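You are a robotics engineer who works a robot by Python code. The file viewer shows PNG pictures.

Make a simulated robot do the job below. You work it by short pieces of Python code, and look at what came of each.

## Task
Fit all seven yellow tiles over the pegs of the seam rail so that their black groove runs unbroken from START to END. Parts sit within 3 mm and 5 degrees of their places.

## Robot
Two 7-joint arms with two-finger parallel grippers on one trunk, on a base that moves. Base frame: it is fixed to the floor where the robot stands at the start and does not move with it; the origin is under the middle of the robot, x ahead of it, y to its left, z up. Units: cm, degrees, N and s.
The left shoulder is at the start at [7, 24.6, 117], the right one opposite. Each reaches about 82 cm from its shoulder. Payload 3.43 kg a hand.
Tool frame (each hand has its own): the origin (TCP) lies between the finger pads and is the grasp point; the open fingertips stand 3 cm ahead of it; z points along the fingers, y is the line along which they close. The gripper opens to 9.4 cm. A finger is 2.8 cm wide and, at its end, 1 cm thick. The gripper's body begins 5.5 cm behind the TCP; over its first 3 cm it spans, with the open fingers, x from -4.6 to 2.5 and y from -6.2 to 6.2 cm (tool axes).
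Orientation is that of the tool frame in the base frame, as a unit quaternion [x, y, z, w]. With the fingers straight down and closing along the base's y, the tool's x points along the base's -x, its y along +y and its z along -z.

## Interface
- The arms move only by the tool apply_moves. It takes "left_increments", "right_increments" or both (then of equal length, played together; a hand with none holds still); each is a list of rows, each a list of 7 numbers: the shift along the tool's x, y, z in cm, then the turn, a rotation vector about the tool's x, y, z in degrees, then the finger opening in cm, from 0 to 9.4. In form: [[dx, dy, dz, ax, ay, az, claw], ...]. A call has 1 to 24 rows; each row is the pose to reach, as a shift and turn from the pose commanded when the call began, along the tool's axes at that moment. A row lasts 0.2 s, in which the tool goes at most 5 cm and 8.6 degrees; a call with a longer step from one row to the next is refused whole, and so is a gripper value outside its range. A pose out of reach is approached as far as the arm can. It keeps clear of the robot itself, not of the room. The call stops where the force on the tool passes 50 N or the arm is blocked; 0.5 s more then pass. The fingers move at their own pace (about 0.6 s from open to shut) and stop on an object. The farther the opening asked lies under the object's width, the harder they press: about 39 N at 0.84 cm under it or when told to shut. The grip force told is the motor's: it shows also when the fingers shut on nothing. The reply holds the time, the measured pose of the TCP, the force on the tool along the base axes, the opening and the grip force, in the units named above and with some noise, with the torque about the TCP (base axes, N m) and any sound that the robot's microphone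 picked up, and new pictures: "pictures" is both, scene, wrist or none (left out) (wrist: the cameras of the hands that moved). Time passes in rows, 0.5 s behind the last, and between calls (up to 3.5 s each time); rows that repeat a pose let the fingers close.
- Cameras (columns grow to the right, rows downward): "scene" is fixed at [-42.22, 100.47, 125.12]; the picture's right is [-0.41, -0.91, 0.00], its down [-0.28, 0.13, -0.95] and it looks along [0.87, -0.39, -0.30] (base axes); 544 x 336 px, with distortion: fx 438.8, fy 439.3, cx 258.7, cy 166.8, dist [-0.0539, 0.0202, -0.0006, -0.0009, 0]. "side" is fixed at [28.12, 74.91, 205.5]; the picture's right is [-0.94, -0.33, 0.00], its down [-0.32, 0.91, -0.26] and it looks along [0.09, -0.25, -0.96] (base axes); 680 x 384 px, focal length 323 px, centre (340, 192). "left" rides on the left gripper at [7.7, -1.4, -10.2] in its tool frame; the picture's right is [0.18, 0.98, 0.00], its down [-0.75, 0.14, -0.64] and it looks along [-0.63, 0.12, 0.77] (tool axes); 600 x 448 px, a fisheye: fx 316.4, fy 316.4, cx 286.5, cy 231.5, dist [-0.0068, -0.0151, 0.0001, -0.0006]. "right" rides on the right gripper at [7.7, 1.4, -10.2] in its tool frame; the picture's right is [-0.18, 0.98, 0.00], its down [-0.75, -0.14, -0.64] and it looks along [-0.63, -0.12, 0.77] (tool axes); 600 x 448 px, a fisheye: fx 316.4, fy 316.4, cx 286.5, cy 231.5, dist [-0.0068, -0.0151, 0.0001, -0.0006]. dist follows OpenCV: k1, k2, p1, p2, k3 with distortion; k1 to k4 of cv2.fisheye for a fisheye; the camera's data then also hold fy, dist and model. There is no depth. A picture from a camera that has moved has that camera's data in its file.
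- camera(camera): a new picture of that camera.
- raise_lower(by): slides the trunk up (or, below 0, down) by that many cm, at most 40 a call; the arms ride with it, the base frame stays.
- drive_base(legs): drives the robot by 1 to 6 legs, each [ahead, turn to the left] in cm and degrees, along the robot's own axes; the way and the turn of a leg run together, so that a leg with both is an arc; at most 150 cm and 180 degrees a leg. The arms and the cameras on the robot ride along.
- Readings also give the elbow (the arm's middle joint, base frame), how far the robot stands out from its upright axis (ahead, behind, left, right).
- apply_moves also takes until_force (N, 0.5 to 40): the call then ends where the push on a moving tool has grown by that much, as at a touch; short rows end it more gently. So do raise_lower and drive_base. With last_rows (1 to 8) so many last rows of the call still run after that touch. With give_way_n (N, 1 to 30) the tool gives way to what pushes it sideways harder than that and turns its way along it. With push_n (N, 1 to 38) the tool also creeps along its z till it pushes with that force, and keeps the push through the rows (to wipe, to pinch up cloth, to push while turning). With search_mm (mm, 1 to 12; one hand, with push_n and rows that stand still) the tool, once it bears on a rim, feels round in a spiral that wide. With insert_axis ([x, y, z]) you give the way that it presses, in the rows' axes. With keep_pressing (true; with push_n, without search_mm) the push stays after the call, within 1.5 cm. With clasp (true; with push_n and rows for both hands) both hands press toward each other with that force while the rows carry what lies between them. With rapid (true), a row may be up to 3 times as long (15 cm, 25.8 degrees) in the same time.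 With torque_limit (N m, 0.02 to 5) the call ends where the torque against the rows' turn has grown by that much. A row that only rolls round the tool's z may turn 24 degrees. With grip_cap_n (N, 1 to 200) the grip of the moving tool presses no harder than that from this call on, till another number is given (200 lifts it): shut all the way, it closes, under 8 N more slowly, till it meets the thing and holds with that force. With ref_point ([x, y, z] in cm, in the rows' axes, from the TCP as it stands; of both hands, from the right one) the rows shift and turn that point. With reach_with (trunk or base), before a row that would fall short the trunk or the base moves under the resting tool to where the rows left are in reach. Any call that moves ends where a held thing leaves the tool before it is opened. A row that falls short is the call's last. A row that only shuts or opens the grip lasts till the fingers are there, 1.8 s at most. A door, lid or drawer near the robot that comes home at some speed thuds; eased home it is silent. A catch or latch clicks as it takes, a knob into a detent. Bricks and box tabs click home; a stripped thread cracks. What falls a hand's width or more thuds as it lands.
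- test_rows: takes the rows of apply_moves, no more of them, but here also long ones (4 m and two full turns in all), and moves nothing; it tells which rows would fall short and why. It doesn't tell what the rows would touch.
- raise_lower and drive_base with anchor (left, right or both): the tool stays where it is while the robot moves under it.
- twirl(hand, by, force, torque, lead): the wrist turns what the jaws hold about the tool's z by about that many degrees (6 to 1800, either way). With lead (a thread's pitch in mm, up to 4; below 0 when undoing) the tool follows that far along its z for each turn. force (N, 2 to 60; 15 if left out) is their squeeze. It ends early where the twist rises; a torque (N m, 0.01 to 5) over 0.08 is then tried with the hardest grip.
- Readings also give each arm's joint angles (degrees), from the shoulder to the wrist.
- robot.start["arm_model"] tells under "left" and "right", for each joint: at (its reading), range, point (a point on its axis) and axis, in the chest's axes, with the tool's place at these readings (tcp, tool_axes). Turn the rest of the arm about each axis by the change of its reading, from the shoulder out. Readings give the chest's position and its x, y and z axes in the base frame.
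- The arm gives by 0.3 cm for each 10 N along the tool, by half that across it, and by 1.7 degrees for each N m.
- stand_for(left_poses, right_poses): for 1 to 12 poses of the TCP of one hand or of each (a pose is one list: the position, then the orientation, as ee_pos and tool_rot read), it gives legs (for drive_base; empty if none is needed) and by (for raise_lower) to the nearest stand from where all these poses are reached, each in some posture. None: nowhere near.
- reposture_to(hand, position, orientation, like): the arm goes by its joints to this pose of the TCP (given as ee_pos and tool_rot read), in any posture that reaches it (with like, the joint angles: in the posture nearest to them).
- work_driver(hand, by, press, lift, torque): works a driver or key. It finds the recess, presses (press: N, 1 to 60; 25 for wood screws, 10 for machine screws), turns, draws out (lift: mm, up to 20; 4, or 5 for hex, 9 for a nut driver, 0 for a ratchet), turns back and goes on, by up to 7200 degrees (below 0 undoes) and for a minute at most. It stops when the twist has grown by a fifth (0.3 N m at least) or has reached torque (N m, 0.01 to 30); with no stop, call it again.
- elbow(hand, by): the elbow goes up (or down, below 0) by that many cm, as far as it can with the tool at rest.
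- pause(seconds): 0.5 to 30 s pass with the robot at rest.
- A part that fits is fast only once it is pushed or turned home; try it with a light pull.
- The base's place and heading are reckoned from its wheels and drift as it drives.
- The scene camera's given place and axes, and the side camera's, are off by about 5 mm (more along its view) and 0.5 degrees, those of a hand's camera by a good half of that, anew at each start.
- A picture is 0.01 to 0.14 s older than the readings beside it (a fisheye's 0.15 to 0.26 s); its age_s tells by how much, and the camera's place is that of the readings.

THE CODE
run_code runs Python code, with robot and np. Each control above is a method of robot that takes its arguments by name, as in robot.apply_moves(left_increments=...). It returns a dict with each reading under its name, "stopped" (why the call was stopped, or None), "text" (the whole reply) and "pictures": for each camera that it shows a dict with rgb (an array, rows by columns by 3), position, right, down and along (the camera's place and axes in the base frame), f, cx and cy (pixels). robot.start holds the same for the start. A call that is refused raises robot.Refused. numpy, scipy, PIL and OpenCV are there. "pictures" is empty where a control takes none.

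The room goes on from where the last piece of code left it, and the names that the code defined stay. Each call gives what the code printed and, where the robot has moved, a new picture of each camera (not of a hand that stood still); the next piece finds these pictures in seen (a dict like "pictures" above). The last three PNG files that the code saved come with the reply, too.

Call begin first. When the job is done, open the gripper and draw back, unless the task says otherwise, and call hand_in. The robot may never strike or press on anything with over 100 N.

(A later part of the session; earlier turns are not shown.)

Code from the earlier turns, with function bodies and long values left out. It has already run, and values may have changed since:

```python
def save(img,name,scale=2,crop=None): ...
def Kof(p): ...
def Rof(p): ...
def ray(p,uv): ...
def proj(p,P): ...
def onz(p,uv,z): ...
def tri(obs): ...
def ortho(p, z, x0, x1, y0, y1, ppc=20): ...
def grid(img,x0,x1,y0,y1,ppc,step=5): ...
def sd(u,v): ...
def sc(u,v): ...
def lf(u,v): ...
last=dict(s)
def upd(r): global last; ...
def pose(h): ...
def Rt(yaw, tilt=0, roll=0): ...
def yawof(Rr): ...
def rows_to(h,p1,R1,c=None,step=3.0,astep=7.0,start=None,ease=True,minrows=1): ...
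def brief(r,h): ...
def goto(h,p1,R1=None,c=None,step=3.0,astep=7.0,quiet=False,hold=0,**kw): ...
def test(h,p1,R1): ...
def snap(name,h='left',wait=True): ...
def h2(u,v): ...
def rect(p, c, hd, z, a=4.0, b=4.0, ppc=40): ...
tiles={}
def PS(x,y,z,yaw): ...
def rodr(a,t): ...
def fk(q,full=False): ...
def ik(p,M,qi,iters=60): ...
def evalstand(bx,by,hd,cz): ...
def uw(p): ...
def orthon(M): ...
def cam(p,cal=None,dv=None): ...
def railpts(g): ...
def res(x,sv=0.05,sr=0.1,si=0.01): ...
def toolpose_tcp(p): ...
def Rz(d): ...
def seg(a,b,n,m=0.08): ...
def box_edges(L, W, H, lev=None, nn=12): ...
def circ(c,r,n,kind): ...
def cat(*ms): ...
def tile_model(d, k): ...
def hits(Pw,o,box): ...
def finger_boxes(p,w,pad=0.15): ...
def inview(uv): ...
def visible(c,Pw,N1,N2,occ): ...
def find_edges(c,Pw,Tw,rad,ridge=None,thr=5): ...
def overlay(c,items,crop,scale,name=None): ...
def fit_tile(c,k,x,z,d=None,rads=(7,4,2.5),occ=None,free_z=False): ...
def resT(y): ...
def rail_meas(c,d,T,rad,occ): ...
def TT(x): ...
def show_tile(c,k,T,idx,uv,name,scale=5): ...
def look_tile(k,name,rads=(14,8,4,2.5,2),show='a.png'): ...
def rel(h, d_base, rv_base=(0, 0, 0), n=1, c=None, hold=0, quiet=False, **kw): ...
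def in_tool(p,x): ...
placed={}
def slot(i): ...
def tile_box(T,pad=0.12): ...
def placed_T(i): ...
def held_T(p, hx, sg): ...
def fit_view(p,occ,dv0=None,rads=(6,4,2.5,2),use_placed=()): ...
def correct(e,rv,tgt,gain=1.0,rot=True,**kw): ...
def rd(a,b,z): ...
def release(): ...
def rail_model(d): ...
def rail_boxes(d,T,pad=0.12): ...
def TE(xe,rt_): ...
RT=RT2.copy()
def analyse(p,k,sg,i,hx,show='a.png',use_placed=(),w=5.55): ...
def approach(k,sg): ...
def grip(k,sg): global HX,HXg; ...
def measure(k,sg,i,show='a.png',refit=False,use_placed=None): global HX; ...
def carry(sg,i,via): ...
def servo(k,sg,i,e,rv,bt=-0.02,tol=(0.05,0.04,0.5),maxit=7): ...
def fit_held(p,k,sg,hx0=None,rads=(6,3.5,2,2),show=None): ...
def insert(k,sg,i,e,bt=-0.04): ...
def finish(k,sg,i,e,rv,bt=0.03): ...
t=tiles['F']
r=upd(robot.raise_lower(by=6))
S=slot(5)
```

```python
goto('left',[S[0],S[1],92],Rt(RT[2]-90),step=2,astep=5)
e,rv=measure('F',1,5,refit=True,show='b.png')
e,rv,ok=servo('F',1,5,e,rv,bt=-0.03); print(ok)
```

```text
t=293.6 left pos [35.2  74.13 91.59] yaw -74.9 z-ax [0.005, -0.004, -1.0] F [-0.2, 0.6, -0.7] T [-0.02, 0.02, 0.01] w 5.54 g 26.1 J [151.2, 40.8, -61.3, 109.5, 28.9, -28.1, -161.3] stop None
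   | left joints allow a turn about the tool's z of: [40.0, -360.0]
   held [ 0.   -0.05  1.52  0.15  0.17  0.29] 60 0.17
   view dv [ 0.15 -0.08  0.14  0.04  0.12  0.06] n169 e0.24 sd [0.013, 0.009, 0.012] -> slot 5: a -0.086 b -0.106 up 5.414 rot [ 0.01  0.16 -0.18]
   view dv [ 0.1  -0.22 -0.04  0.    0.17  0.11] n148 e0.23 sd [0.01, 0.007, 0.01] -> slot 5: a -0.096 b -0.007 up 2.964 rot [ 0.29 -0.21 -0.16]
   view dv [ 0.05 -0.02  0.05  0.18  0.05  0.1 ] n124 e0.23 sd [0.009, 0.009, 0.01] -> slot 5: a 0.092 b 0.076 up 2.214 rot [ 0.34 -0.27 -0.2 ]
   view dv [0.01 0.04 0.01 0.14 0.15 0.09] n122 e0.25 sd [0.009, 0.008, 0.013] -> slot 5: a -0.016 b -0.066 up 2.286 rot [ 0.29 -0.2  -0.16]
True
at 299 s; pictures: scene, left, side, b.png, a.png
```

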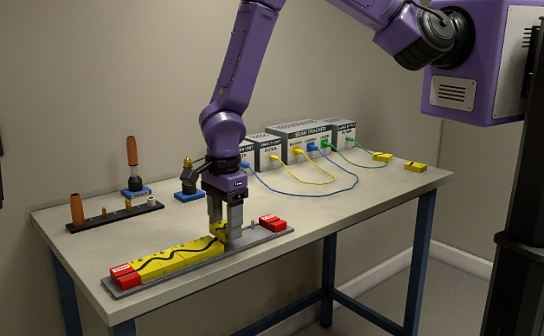

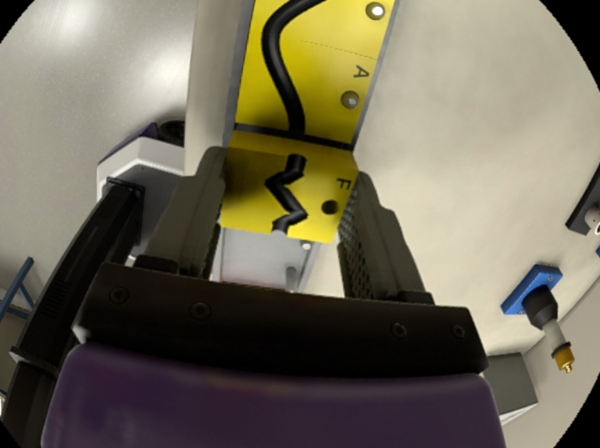

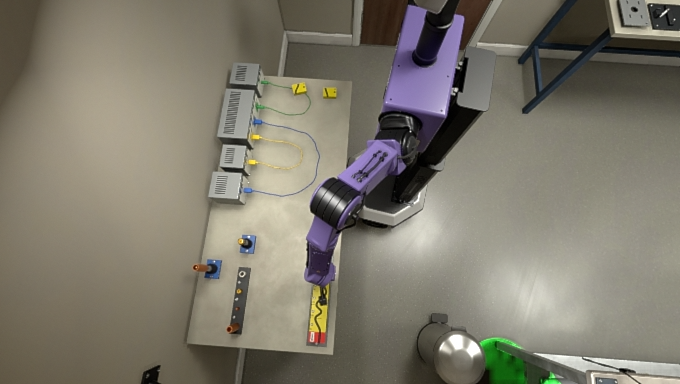

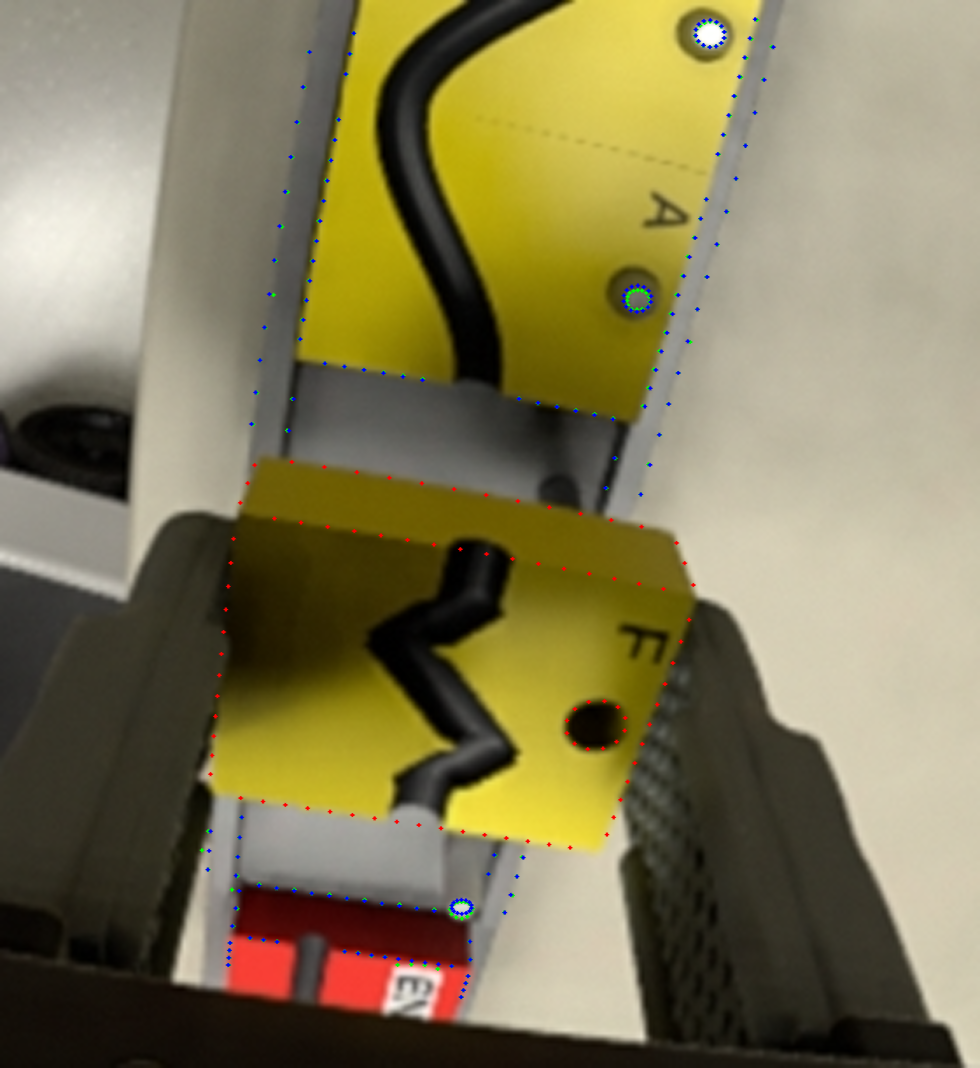

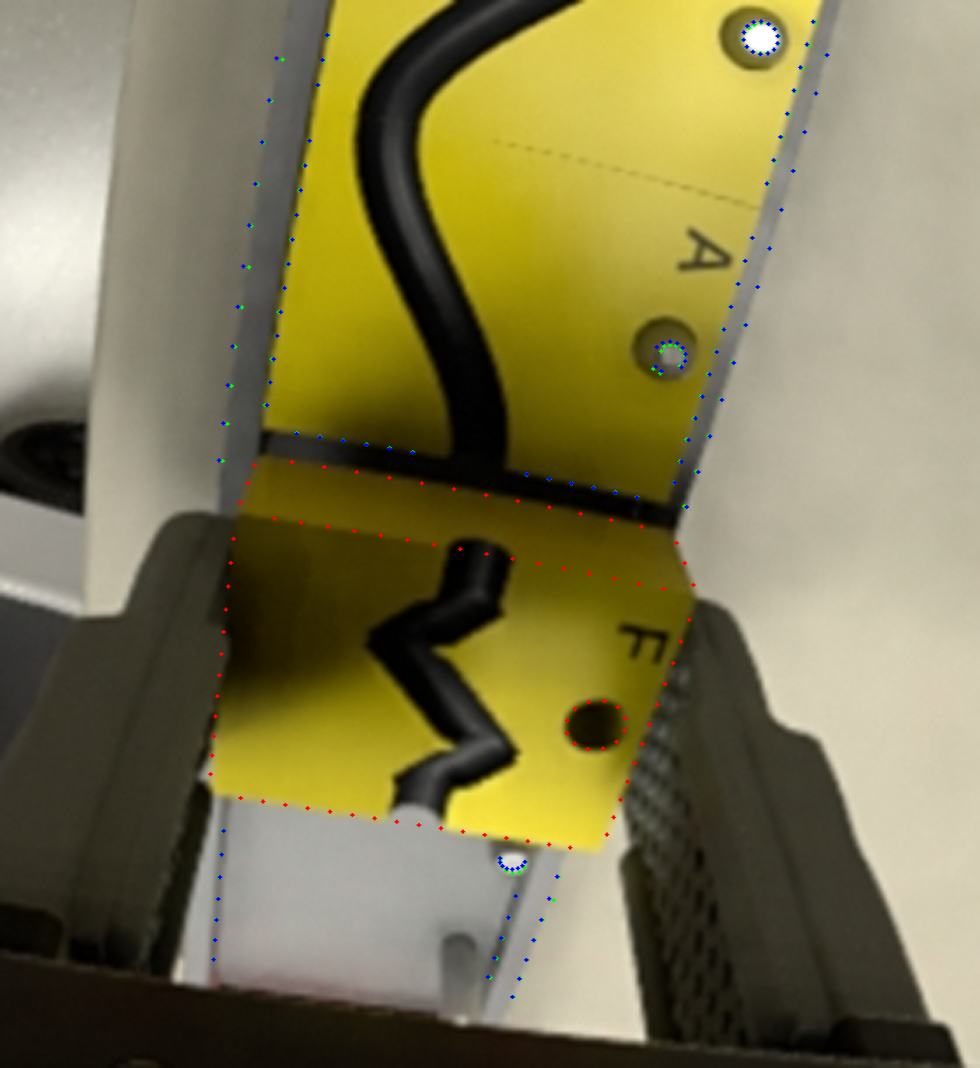

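```python
e,rv,ok=insert('F',1,5,e); print(ok)
```

```text
t=301.4 left pos [35.02 74.15 87.76] yaw -74.9 z-ax [0.008, 0.004, -1.0] F [-0.2, 2.6, 0.4] T [0.07, -0.01, 0.05] w 5.54 g 26.8 J [149.9, 48.2, -57.9, 106.6, 21.3, -22.0, -158.5] stop None
   | left joints allow a turn about the tool's z of: [50.0, -360.0]
   view dv [ 0.08 -0.08  0.04  0.12  0.04  0.06] n119 e0.22 sd [0.007, 0.008, 0.01] -> slot 5: a -0.053 b -0.006 up 1.393 rot [ 0.49 -0.34 -0.07]
t=305.9 left pos [35.14 74.25 86.29] yaw -74.9 z-ax [0.007, 0.002, -1.0] F [-0.3, 0.6, 0.5] T [-0.06, 0.02, 0.03] w 5.54 g 26.8 J [147.9, 50.5, -56.1, 104.8, 20.4, -21.1, -158.0] stop stopped in row 17 (left hand): the force on the tool changed by as much as was asked; the commanded pose now lies on the row's line, as far along as the tool got
   | left joints allow a turn about the tool's z of: [50.0, -360.0]
   | stopped in row 17 (left hand): the force on the tool changed by as much as was asked; the commanded pose now lies on the row's line, as far along as the tool got
   view dv [-0.01  0.07  0.12  0.13  0.13  0.19] n139 e0.25 sd [0.005, 0.005, 0.008] -> slot 5: a 0.028 b -0.005 up 0.050 rot [ 0.35 -0.2  -0.1 ]
True
at 306 s; pictures: scene, left, side, a.png
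```

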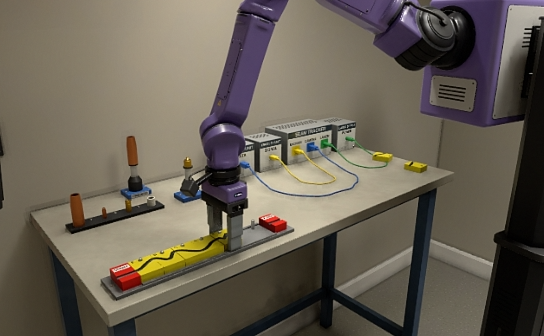

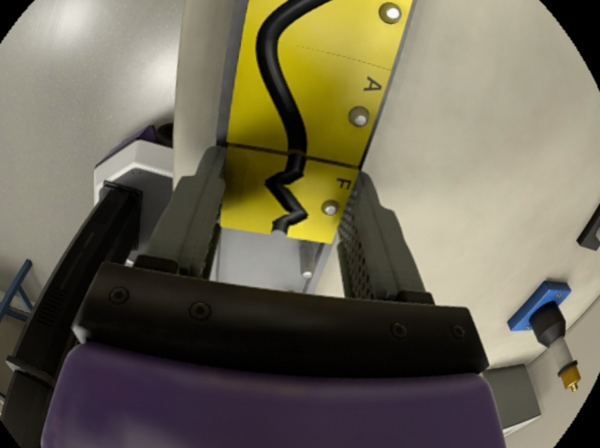

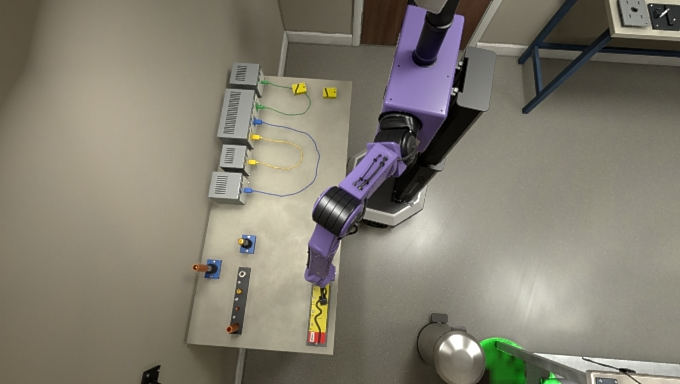

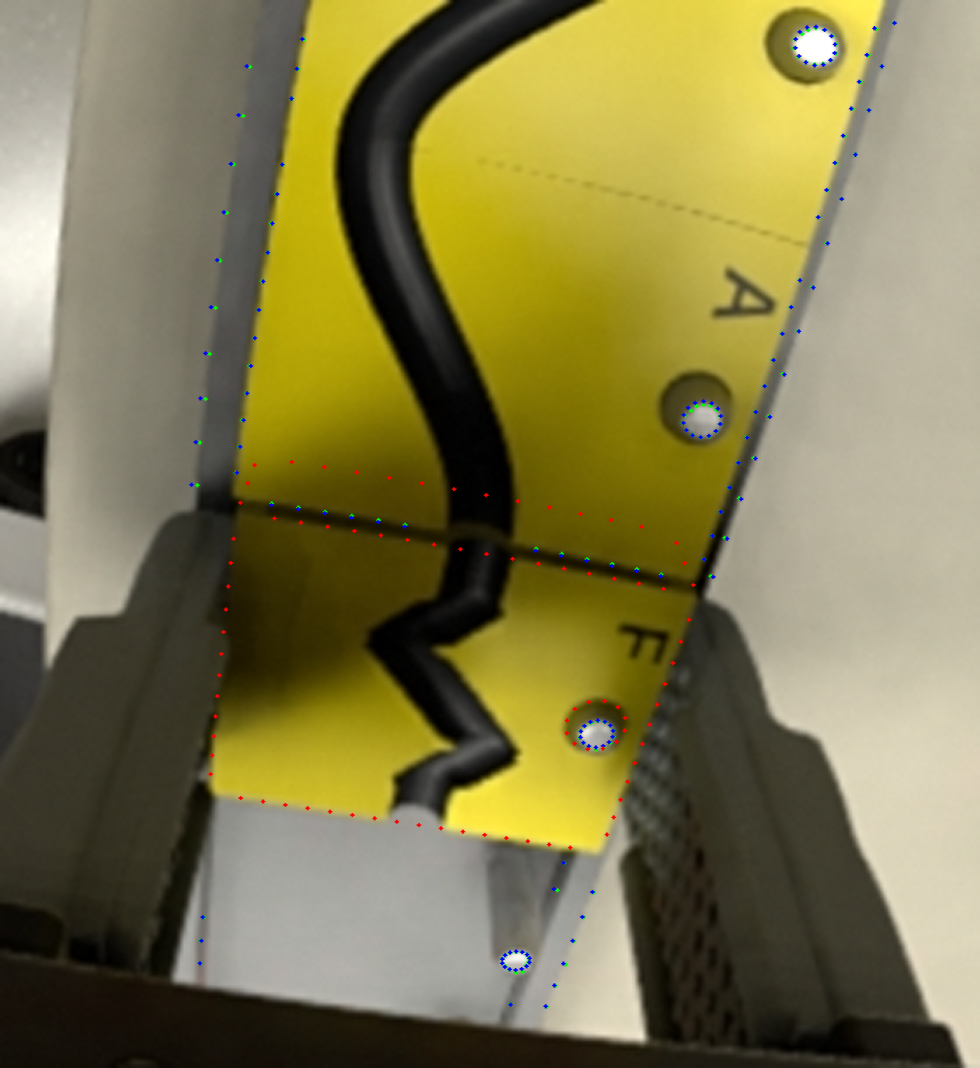

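```python
finish('F',1,5,e,rv,bt=0.04); print(placed)
goto('left',[40,72,100],Rt(-50),quiet=True)
goto('left',[56,50,102],Rt(-10),quiet=True)
r=upd(robot.raise_lower(by=-5)); print(r['chest position'])
goto('left',[64,26,97],Rt(-20))
for k in 'CD':
    t=tiles[k]; print(k,t)
    for z in(94,85.5): test('left',[t[0],t[1],z],Rt(t[2]+90))
```

```text
t=307.6 left pos [35.14 74.25 86.29] yaw -74.9 z-ax [0.008, 0.004, -1.0] F [0.2, -0.1, 0.4] T [-0.02, 0.0, 0.03] w 5.54 g 26.6 J [148.0, 50.5, -56.1, 104.8, 20.4, -21.1, -158.1] stop None
   | left joints allow a turn about the tool's z of: [50.0, -360.0]
   view dv [-0.01  0.06  0.12  0.12  0.11  0.19] n139 e0.23 sd [0.005, 0.005, 0.008] -> slot 5: a 0.028 b -0.004 up 0.051 rot [ 0.35 -0.22 -0.1 ]
t=309.2 left pos [35.1  74.25 86.4 ] yaw -75.0 z-ax [0.007, 0.002, -1.0] F [0.3, -1.0, -0.7] T [-0.09, 0.0, -0.03] w 5.54 g 26.4 J [148.2, 50.8, -56.3, 104.6, 20.3, -21.4, -158.3] stop None
   | left joints allow a turn about the tool's z of: [50.0, -360.0]
   view dv [ 0.01  0.02 -0.04  0.09  0.01  0.15] n127 e0.22 sd [0.005, 0.006, 0.008] -> slot 5: a -0.033 b 0.088 up 0.053 rot [ 0.19 -0.21 -0.26]
t=313.2 left pos [34.92 74.3  89.79] yaw -75.0 z-ax [0.007, 0.002, -1.0] F [-0.5, 0.0, 0.0] T [0.0, 0.0, -0.01] w 7.57 g 0.1 J [152.7, 45.5, -60.3, 107.7, 21.0, -24.9, -157.1] stop None
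   | left joints allow a turn about the tool's z of: [40.0, -360.0]
{1: ('E', [-0.01, 13.25, -0.1]), 2: ('B', [np.float64(-0.036286068180522116), np.float64(8.812922849637934), np.float64(-0.17582197196808505)]), 3: ('G', [np.float64(-0.03900569562171575), np.float64(4.371801889530908), np.float64(0.07426998818003937)]), 4: ('A', [-0.024, 0.016, -0.263]), 5: ('F', [-0.033, -4.344, -0.256])}
[20.91, 10.99, 118.19]
t=321.5 left pos [64.32 25.89 97.09] yaw -20.1 z-ax [0.0, 0.002, -1.0] F [-0.5, -0.5, 0.7] T [0.0, 0.03, 0.03] w 7.57 g 0.1 J [150.5, -12.1, 16.1, 111.9, 14.6, -42.6, 3.0] stop None
   | left joints allow a turn about the tool's z of: [250.0, -20.0]
C [np.float64(70.87949994302312), np.float64(4.65570030881873), np.float64(-150.11746183335987)]
every row is in reach
every row is in reach
D [np.float64(57.51764044953455), np.float64(2.4495360297748303), np.float64(-162.4078905629274)]
every row is in reach
every row is in reach
at 321 s; pictures: scene, right, left, side, c.png
```

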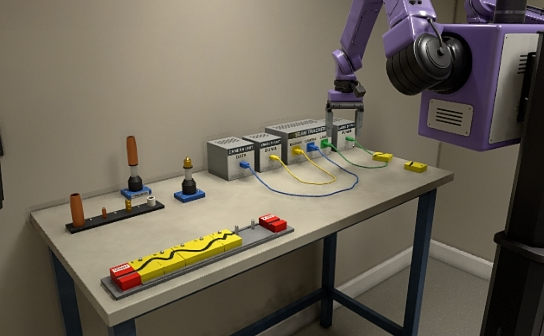

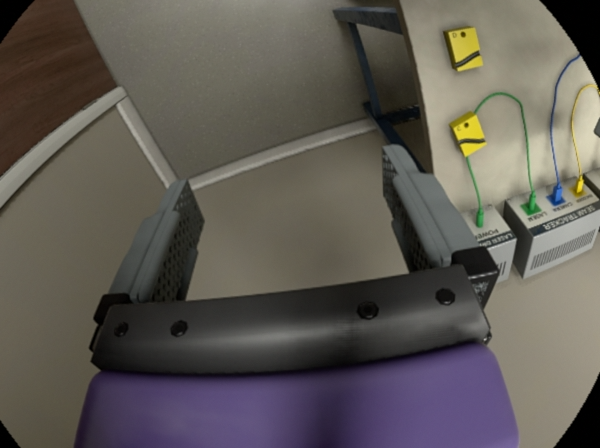

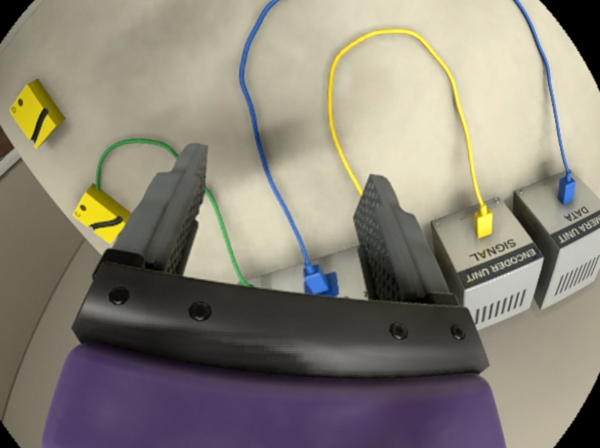

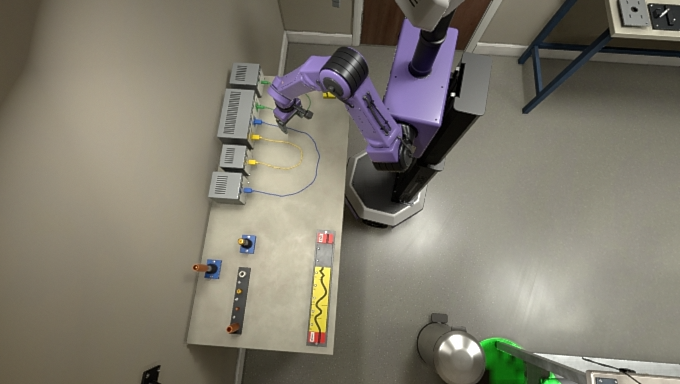

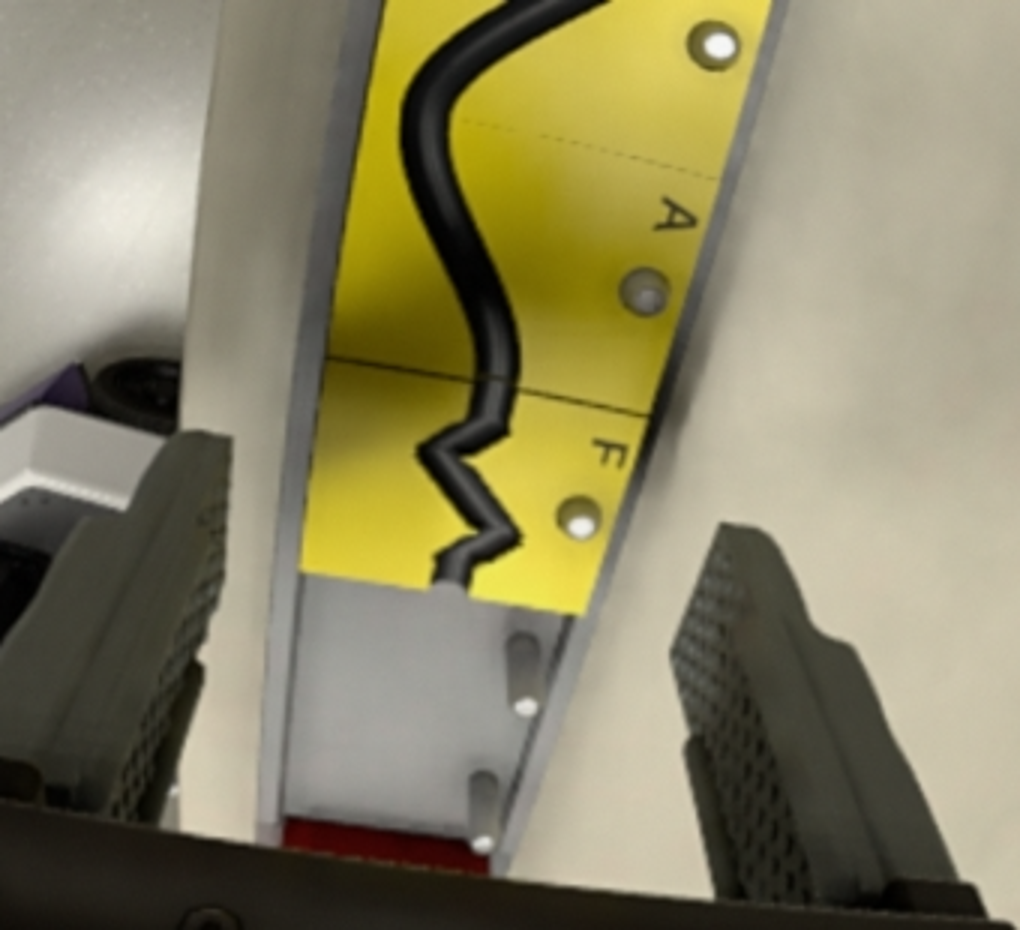

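```python
tiles['C']=[70.7,4.95,-147.3]; t=tiles['C']
goto('left',[t[0],t[1],94],Rt(t[2]+90),c=7.6,step=2)
print(last['left_elbow'],last['right_ee_pos'])
x=look_tile('C','C3')
```

```text
t=324.5 left pos [70.47  5.04 93.76] yaw -57.2 z-ax [-0.002, -0.004, -1.0] F [-0.5, -0.2, 0.1] T [0.01, 0.03, 0.02] w 7.57 g 0.1 J [116.5, -16.3, 45.4, 69.0, -20.5, -69.1, 16.1] stop None
   | left joints allow a turn about the tool's z of: [210.0, -30.0]
[51.66, 28.61, 128.19] [61.8, -21.73, 112.86]
tile C [  70.97    4.75 -147.38   84.1 ] 78 0.12
at 325 s; pictures: scene, left, side, a.png
```

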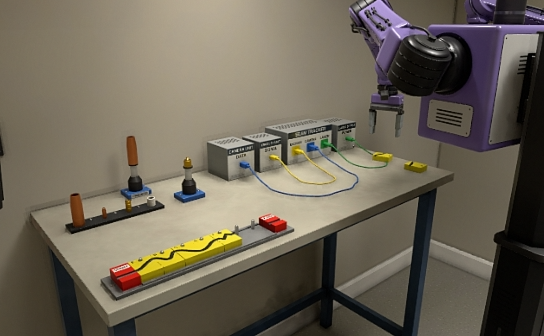

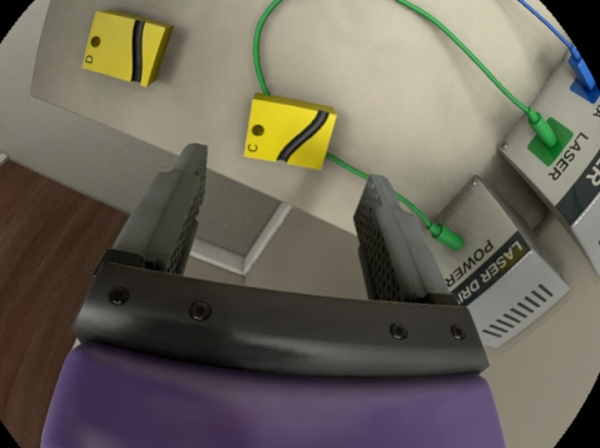

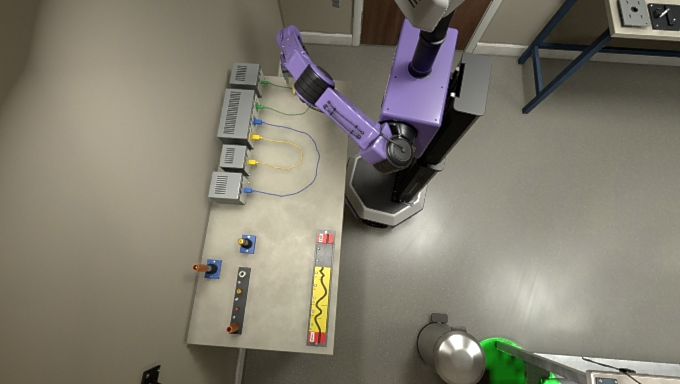

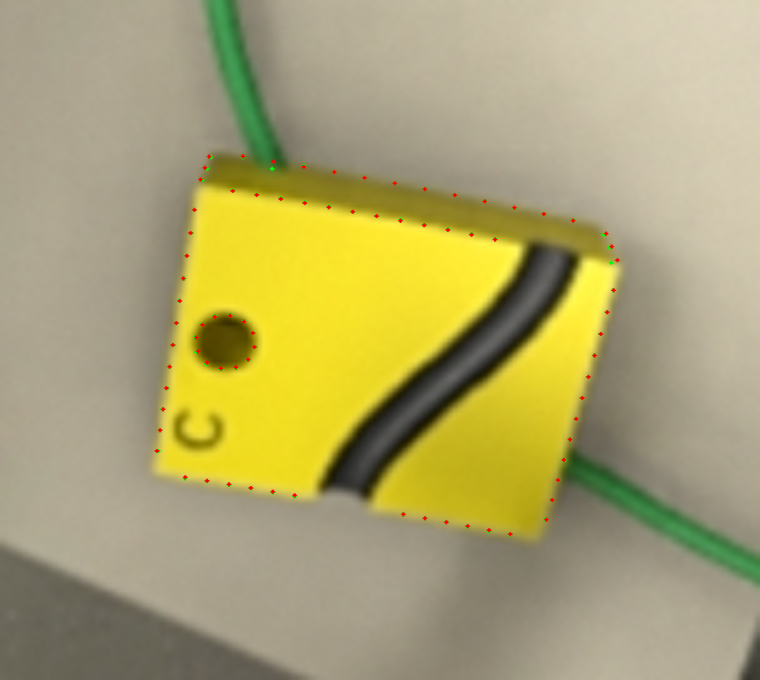

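```python
if approach('C',-1): grip('C',-1)
```

```text
t=327.9 left pos [71.12  4.7  87.9 ] yaw -57.2 z-ax [-0.002, -0.004, -1.0] F [-0.2, 0.5, -0.4] T [-0.01, 0.01, 0.01] w 7.57 g 0.0 J [104.8, -16.7, 46.5, 63.0, -31.1, -68.0, 18.3] stop None
   | left joints allow a turn about the tool's z of: [210.0, -50.0]
tile C [  71.01    4.68 -147.38   83.97] 77 0.11
   in tool [ 0.18 -0.02  3.88] -0.21
tile C [  70.91    4.66 -147.32   84.  ] 77 0.14
   in tool [-0.12  0.    2.3 ] -0.11
tile C [  70.86    4.74 -147.35   83.99] 78 0.11
   in tool [ 0.09 -0.01  1.63] 0.35
t=334.6 left pos [70.99  4.89 85.7 ] yaw -57.6 z-ax [-0.004, -0.003, -1.0] F [-0.3, -0.4, -0.1] T [-0.04, 0.0, -0.01] w 5.53 g 26.5 J [101.4, -17.1, 46.0, 61.3, -33.7, -67.0, 17.8] stop None
   | left joints allow a turn about the tool's z of: [200.0, -60.0]
t=336.4 left pos [71.01  4.86 87.57] yaw -57.6 z-ax [-0.004, -0.003, -1.0] F [-0.2, 0.6, 0.7] T [0.03, 0.0, -0.01] w 5.53 g 26.5 J [104.3, -16.4, 47.1, 63.0, -32.1, -68.4, 18.3] stop None
   | left joints allow a turn about the tool's z of: [210.0, -60.0]
held [ 0.13 -0.05  1.62  0.18  0.03  0.22] 60 0.18
at 337 s; pictures: scene, left, side, a.png, b.png
```

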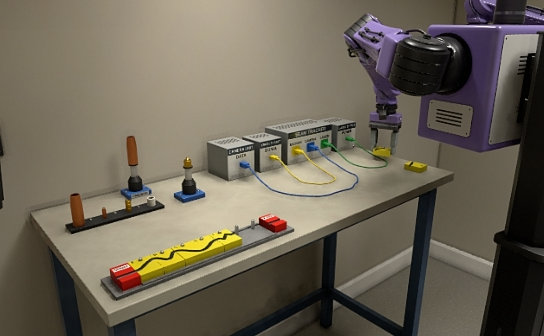

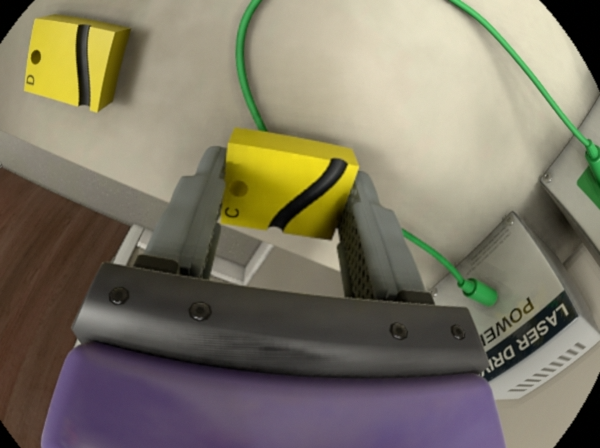

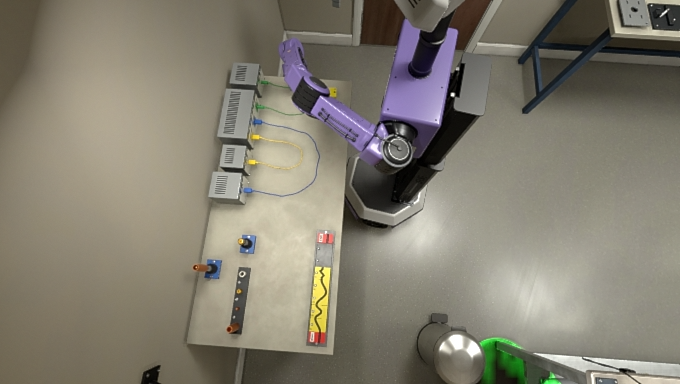

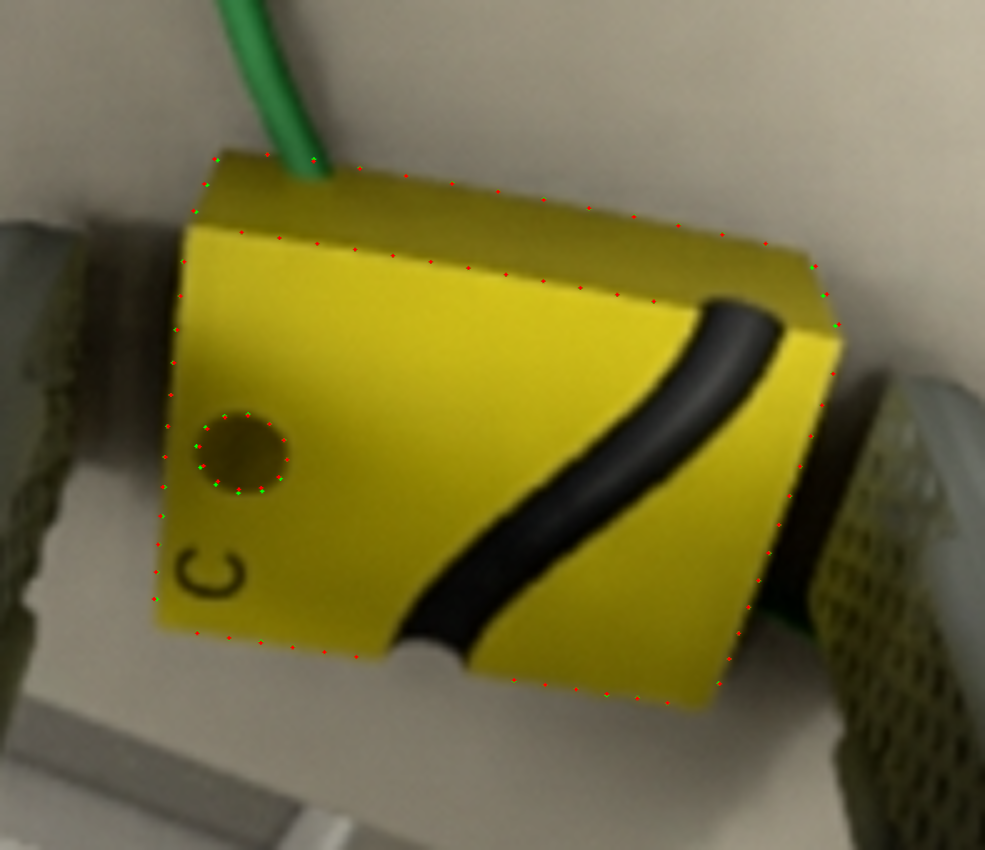

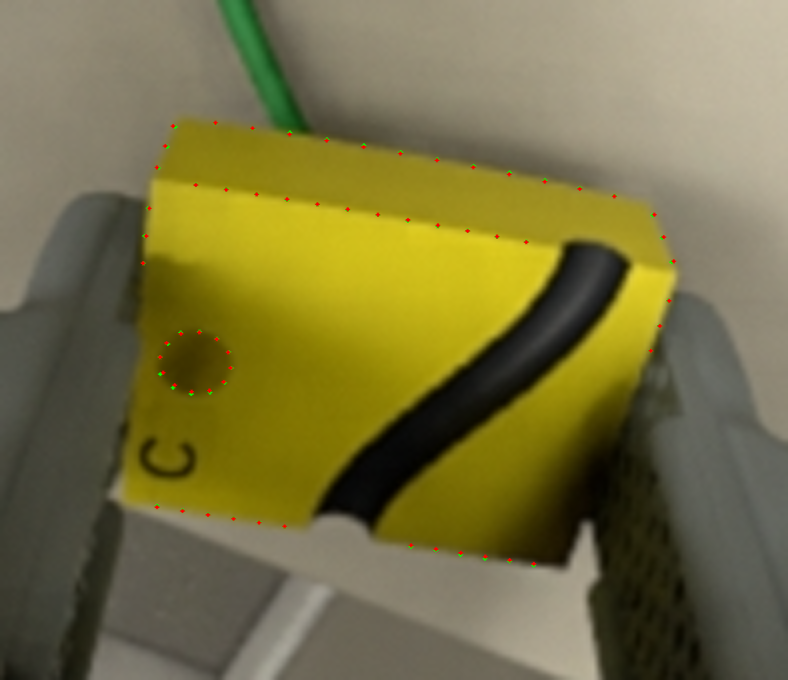

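```python
carry(-1,6,[([62,30,97],-5),([52,56,97],50),([41,69,96],95)])
e,rv=measure('C',-1,6,refit=True,show='b.png')
e,rv,ok=servo('C',-1,6,e,rv,bt=-0.02); print(ok)
```

```text
t=346.4 left pos [36.45 69.83 92.28] yaw 105.4 z-ax [0.0, -0.0, -1.0] F [0.7, -1.2, -0.4] T [0.0, 0.0, 0.01] w 5.53 g 26.5 J [162.4, 29.8, -63.0, 121.4, 15.3, -28.7, 33.6] stop None
   | left joints allow a turn about the tool's z of: [220.0, -170.0]
   held [ 0.16 -0.06  1.59  0.2   0.07  0.24] 60 0.15
   view dv [0.03 0.01 0.02 0.02 0.06 0.02] n128 e0.17 sd [0.014, 0.011, 0.014] -> slot 6: a 0.109 b -0.165 up 5.847 rot [-0.12 -0.24  0.11]
   view dv [ 0.05  0.06 -0.01 -0.05  0.08  0.  ] n114 e0.18 sd [0.009, 0.007, 0.011] -> slot 6: a -0.112 b 0.002 up 2.825 rot [-0.24 -0.17  0.08]
   view dv [0.05 0.06 0.09 0.04 0.03 0.05] n113 e0.16 sd [0.008, 0.007, 0.011] -> slot 6: a 0.025 b 0.033 up 2.291 rot [-0.29 -0.34  0.09]
   view dv [-0.01  0.04 -0.02 -0.03  0.05 -0.05] n115 e0.17 sd [0.008, 0.006, 0.011] -> slot 6: a 0.002 b -0.012 up 2.246 rot [-0.24 -0.26  0.08]
True
at 352 s; pictures: scene, left, side, b.png, a.png
```

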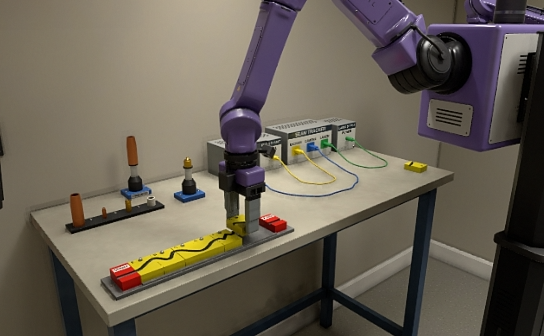

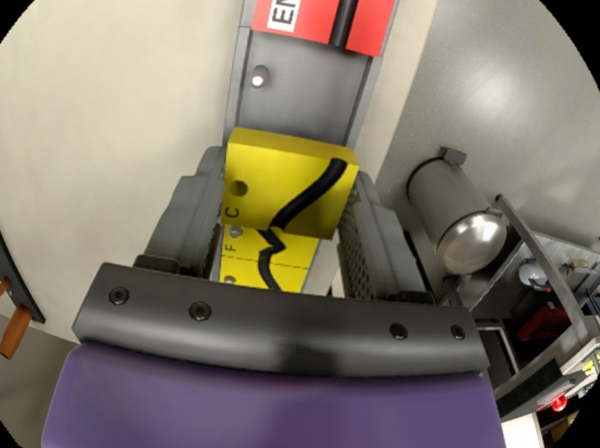

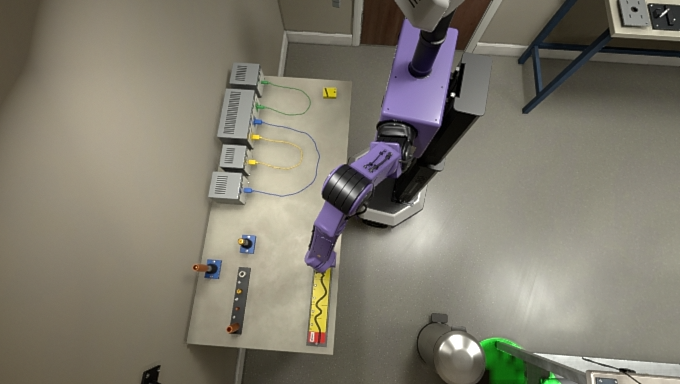

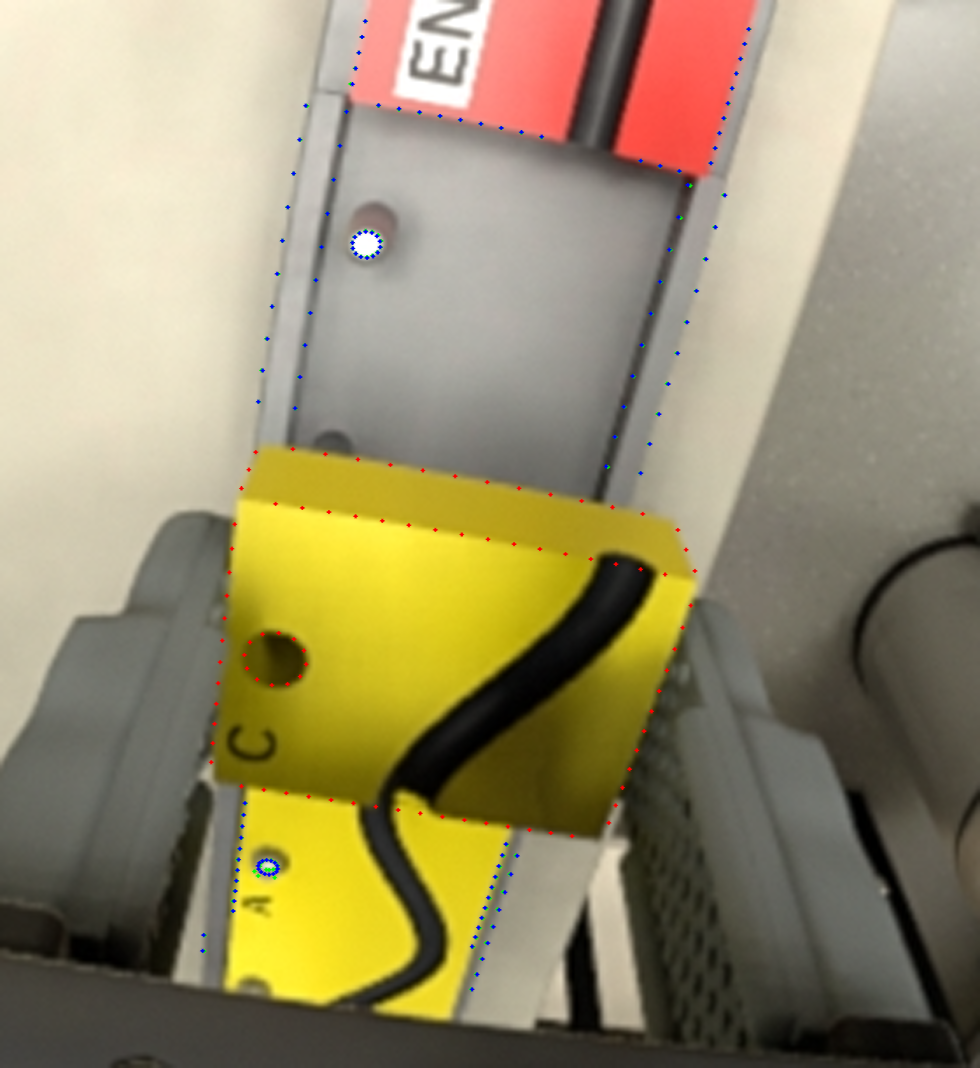

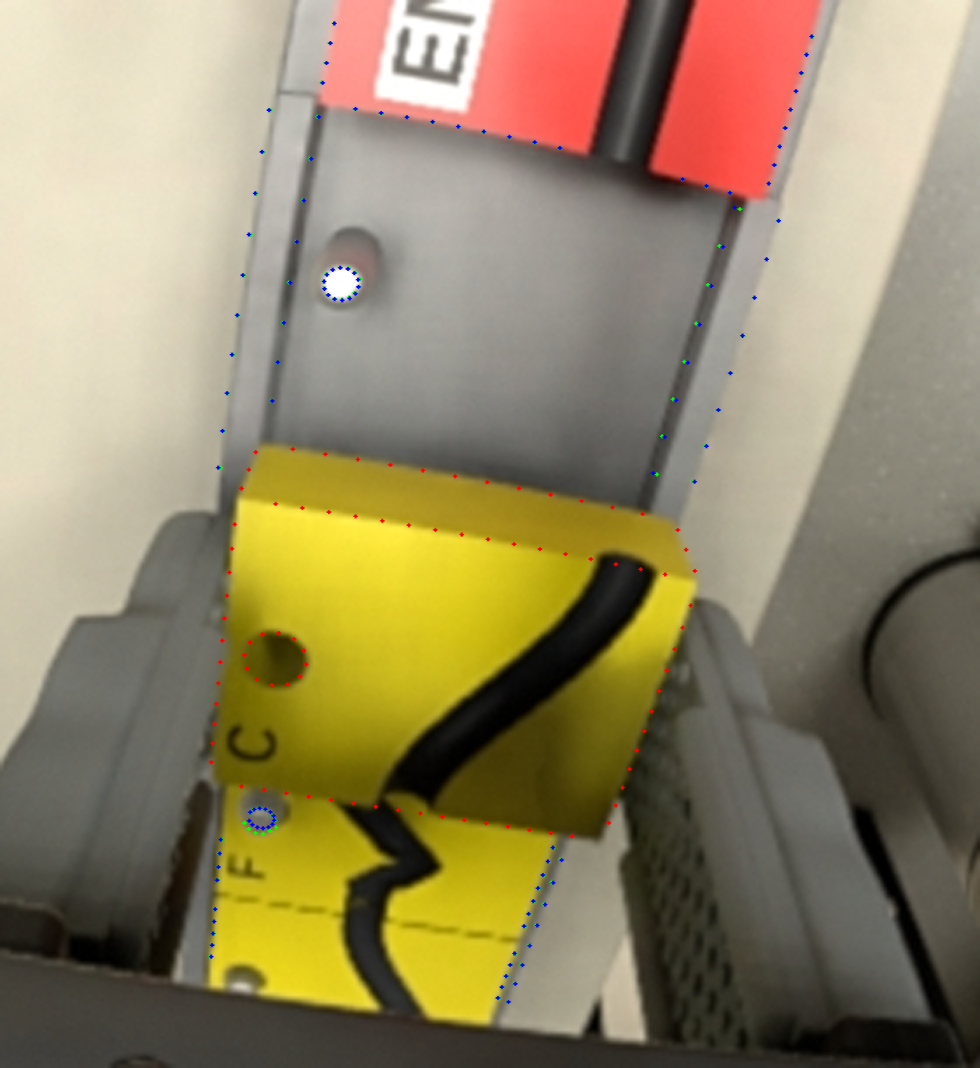

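```python
e,rv,ok=insert('C',-1,6,e,bt=-0.02); print(ok)
```

```text
t=354.5 left pos [36.11 69.87 87.61] yaw 105.4 z-ax [0.0, -0.0, -1.0] F [0.2, 0.5, -0.3] T [-0.01, 0.0, -0.01] w 5.53 g 26.1 J [158.1, 37.5, -60.2, 118.8, 13.7, -21.8, 31.2] stop None
   | left joints allow a turn about the tool's z of: [230.0, -180.0]
   view dv [-0.03 -0.   -0.01 -0.04  0.05  0.04] n108 e0.15 sd [0.007, 0.005, 0.01] -> slot 6: a -0.019 b -0.112 up 1.252 rot [-0.25 -0.36  0.1 ]
t=358.9 left pos [36.4  69.78 86.51] yaw 105.4 z-ax [0.003, 0.0, -1.0] F [-0.5, 0.3, 0.6] T [0.02, 0.04, 0.01] w 5.53 g 26.7 J [156.7, 39.5, -59.2, 117.9, 13.4, -20.0, 30.7] stop stopped in row 17 (left hand): the force on the tool changed by as much as was asked; the commanded pose now lies on the row's line, as far along as the tool got
   | left joints allow a turn about the tool's z of: [230.0, -180.0]
   | stopped in row 17 (left hand): the force on the tool changed by as much as was asked; the commanded pose now lies on the row's line, as far along as the tool got
   view dv [-0.08 -0.04 -0.04 -0.04 -0.03  0.03] n115 e0.13 sd [0.005, 0.004, 0.008] -> slot 6: a 0.024 b -0.112 up 0.054 rot [-0.18 -0.42  0.1 ]
True
at 359 s; pictures: scene, left, side, a.png
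```

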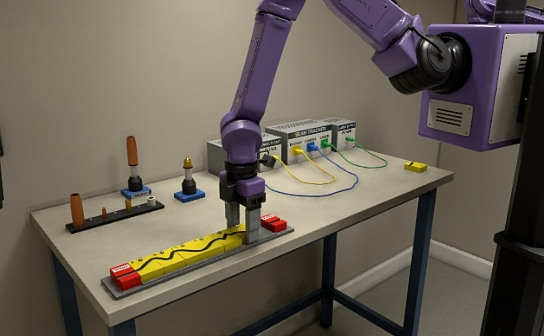

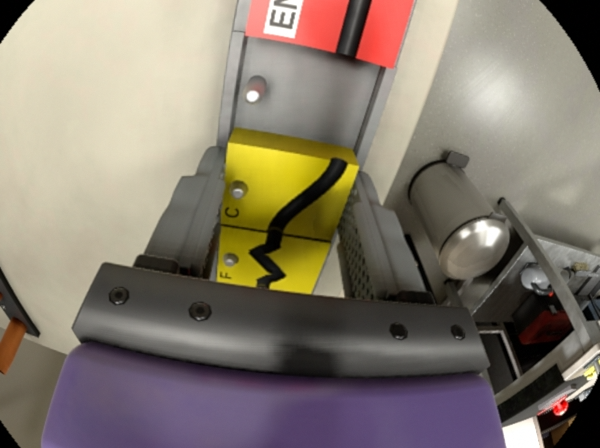

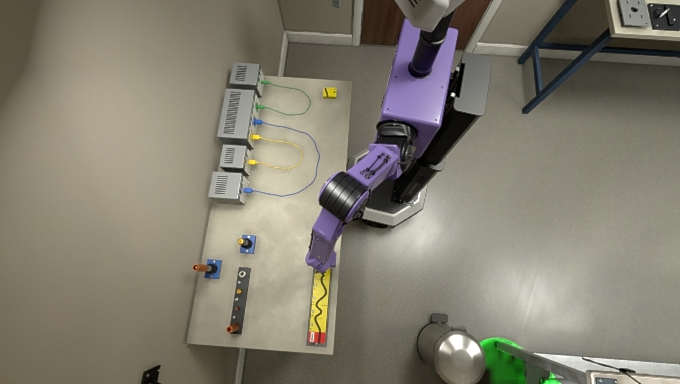

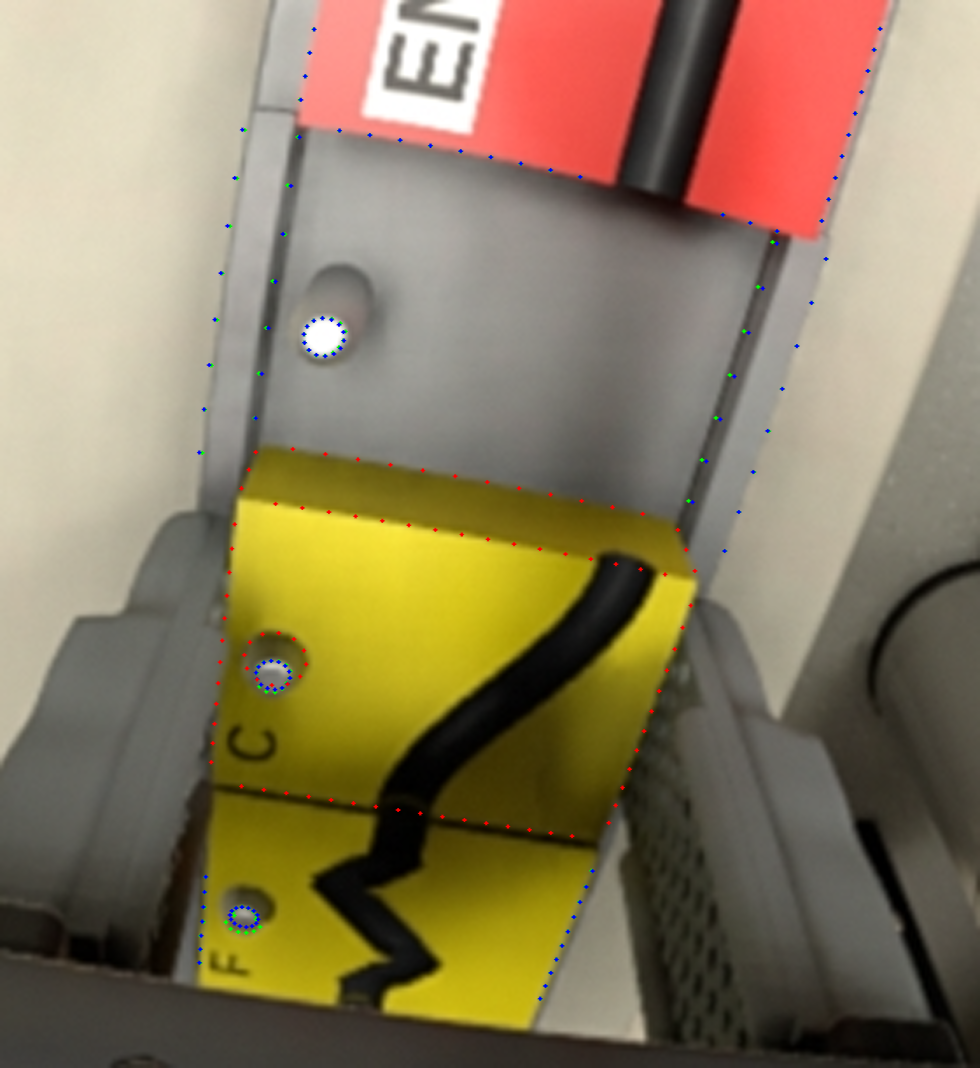

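```python
finish('C',-1,6,e,rv,bt=0.06); print(placed)
goto('left',[40,68,97],Rt(95),quiet=True)
goto('left',[54,54,98],Rt(40),quiet=True)
goto('left',[62,26,97],Rt(-20),quiet=True)
goto('left',[66,8,96],Rt(-55))
tiles['D']=[57.7,2.35,-161.6]; t=tiles['D']
test('left',[t[0],t[1],92],Rt(t[2]+90))
```

```text
t=360.6 left pos [36.18 69.95 86.46] yaw 105.3 z-ax [0.006, 0.001, -1.0] F [0.1, -2.0, 2.3] T [0.02, -0.08, -0.02] w 5.53 g 26.7 J [156.8, 39.8, -59.3, 117.7, 13.4, -20.1, 30.5] stop None
   | left joints allow a turn about the tool's z of: [230.0, -180.0]
   view dv [ 0.04  0.11  0.09 -0.01 -0.01  0.07] n122 e0.17 sd [0.005, 0.004, 0.007] -> slot 6: a 0.026 b -0.028 up 0.045 rot [-0.23 -0.48  0.01]
t=362.7 left pos [36.16 69.95 86.47] yaw 105.2 z-ax [0.004, -0.005, -1.0] F [0.8, 0.3, -0.1] T [-0.01, -0.05, -0.04] w 5.53 g 26.3 J [157.0, 39.8, -59.4, 117.6, 13.4, -20.4, 30.4] stop stopped in row 5 (left hand): the force on the tool changed by as much as was asked; the commanded pose now lies on the row's line, as far along as the tool got
   | left joints allow a turn about the tool's z of: [230.0, -180.0]
   | stopped in row 5 (left hand): the force on the tool changed by as much as was asked; the commanded pose now lies on the row's line, as far along as the tool got
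   view dv [-0.02  0.05  0.11 -0.11 -0.06 -0.14] n118 e0.14 sd [0.004, 0.004, 0.008] -> slot 6: a 0.005 b -0.033 up 0.062 rot [-0.48 -0.46 -0.13]
t=366.7 left pos [36.26 70.15 89.77] yaw 105.2 z-ax [0.004, -0.005, -1.0] F [0.2, 0.6, 0.6] T [0.0, 0.02, 0.0] w 7.66 g 0.0 J [160.3, 34.2, -61.9, 119.6, 14.9, -25.4, 31.6] stop None
   | left joints allow a turn about the tool's z of: [220.0, -170.0]
{1: ('E', [-0.01, 13.25, -0.1]), 2: ('B', [np.float64(-0.036286068180522116), np.float64(8.812922849637934), np.float64(-0.17582197196808505)]), 3: ('G', [np.float64(-0.03900569562171575), np.float64(4.371801889530908), np.float64(0.07426998818003937)]), 4: ('A', [-0.024, 0.016, -0.263]), 5: ('F', [-0.033, -4.344, -0.256]), 6: ('C', [0.005, -8.804, -0.13])}
t=375.5 left pos [65.89  8.24 96.26] yaw -55.0 z-ax [-0.002, 0.001, -1.0] F [-0.2, -0.3, -0.5] T [-0.03, 0.0, 0.02] w 7.66 g 0.1 J [132.4, -15.1, 40.7, 88.0, -11.7, -57.9, 12.4] stop None
   | left joints allow a turn about the tool's z of: [230.0, -10.0]
every row is in reach
at 375 s; pictures: scene, left, side, c.png
```

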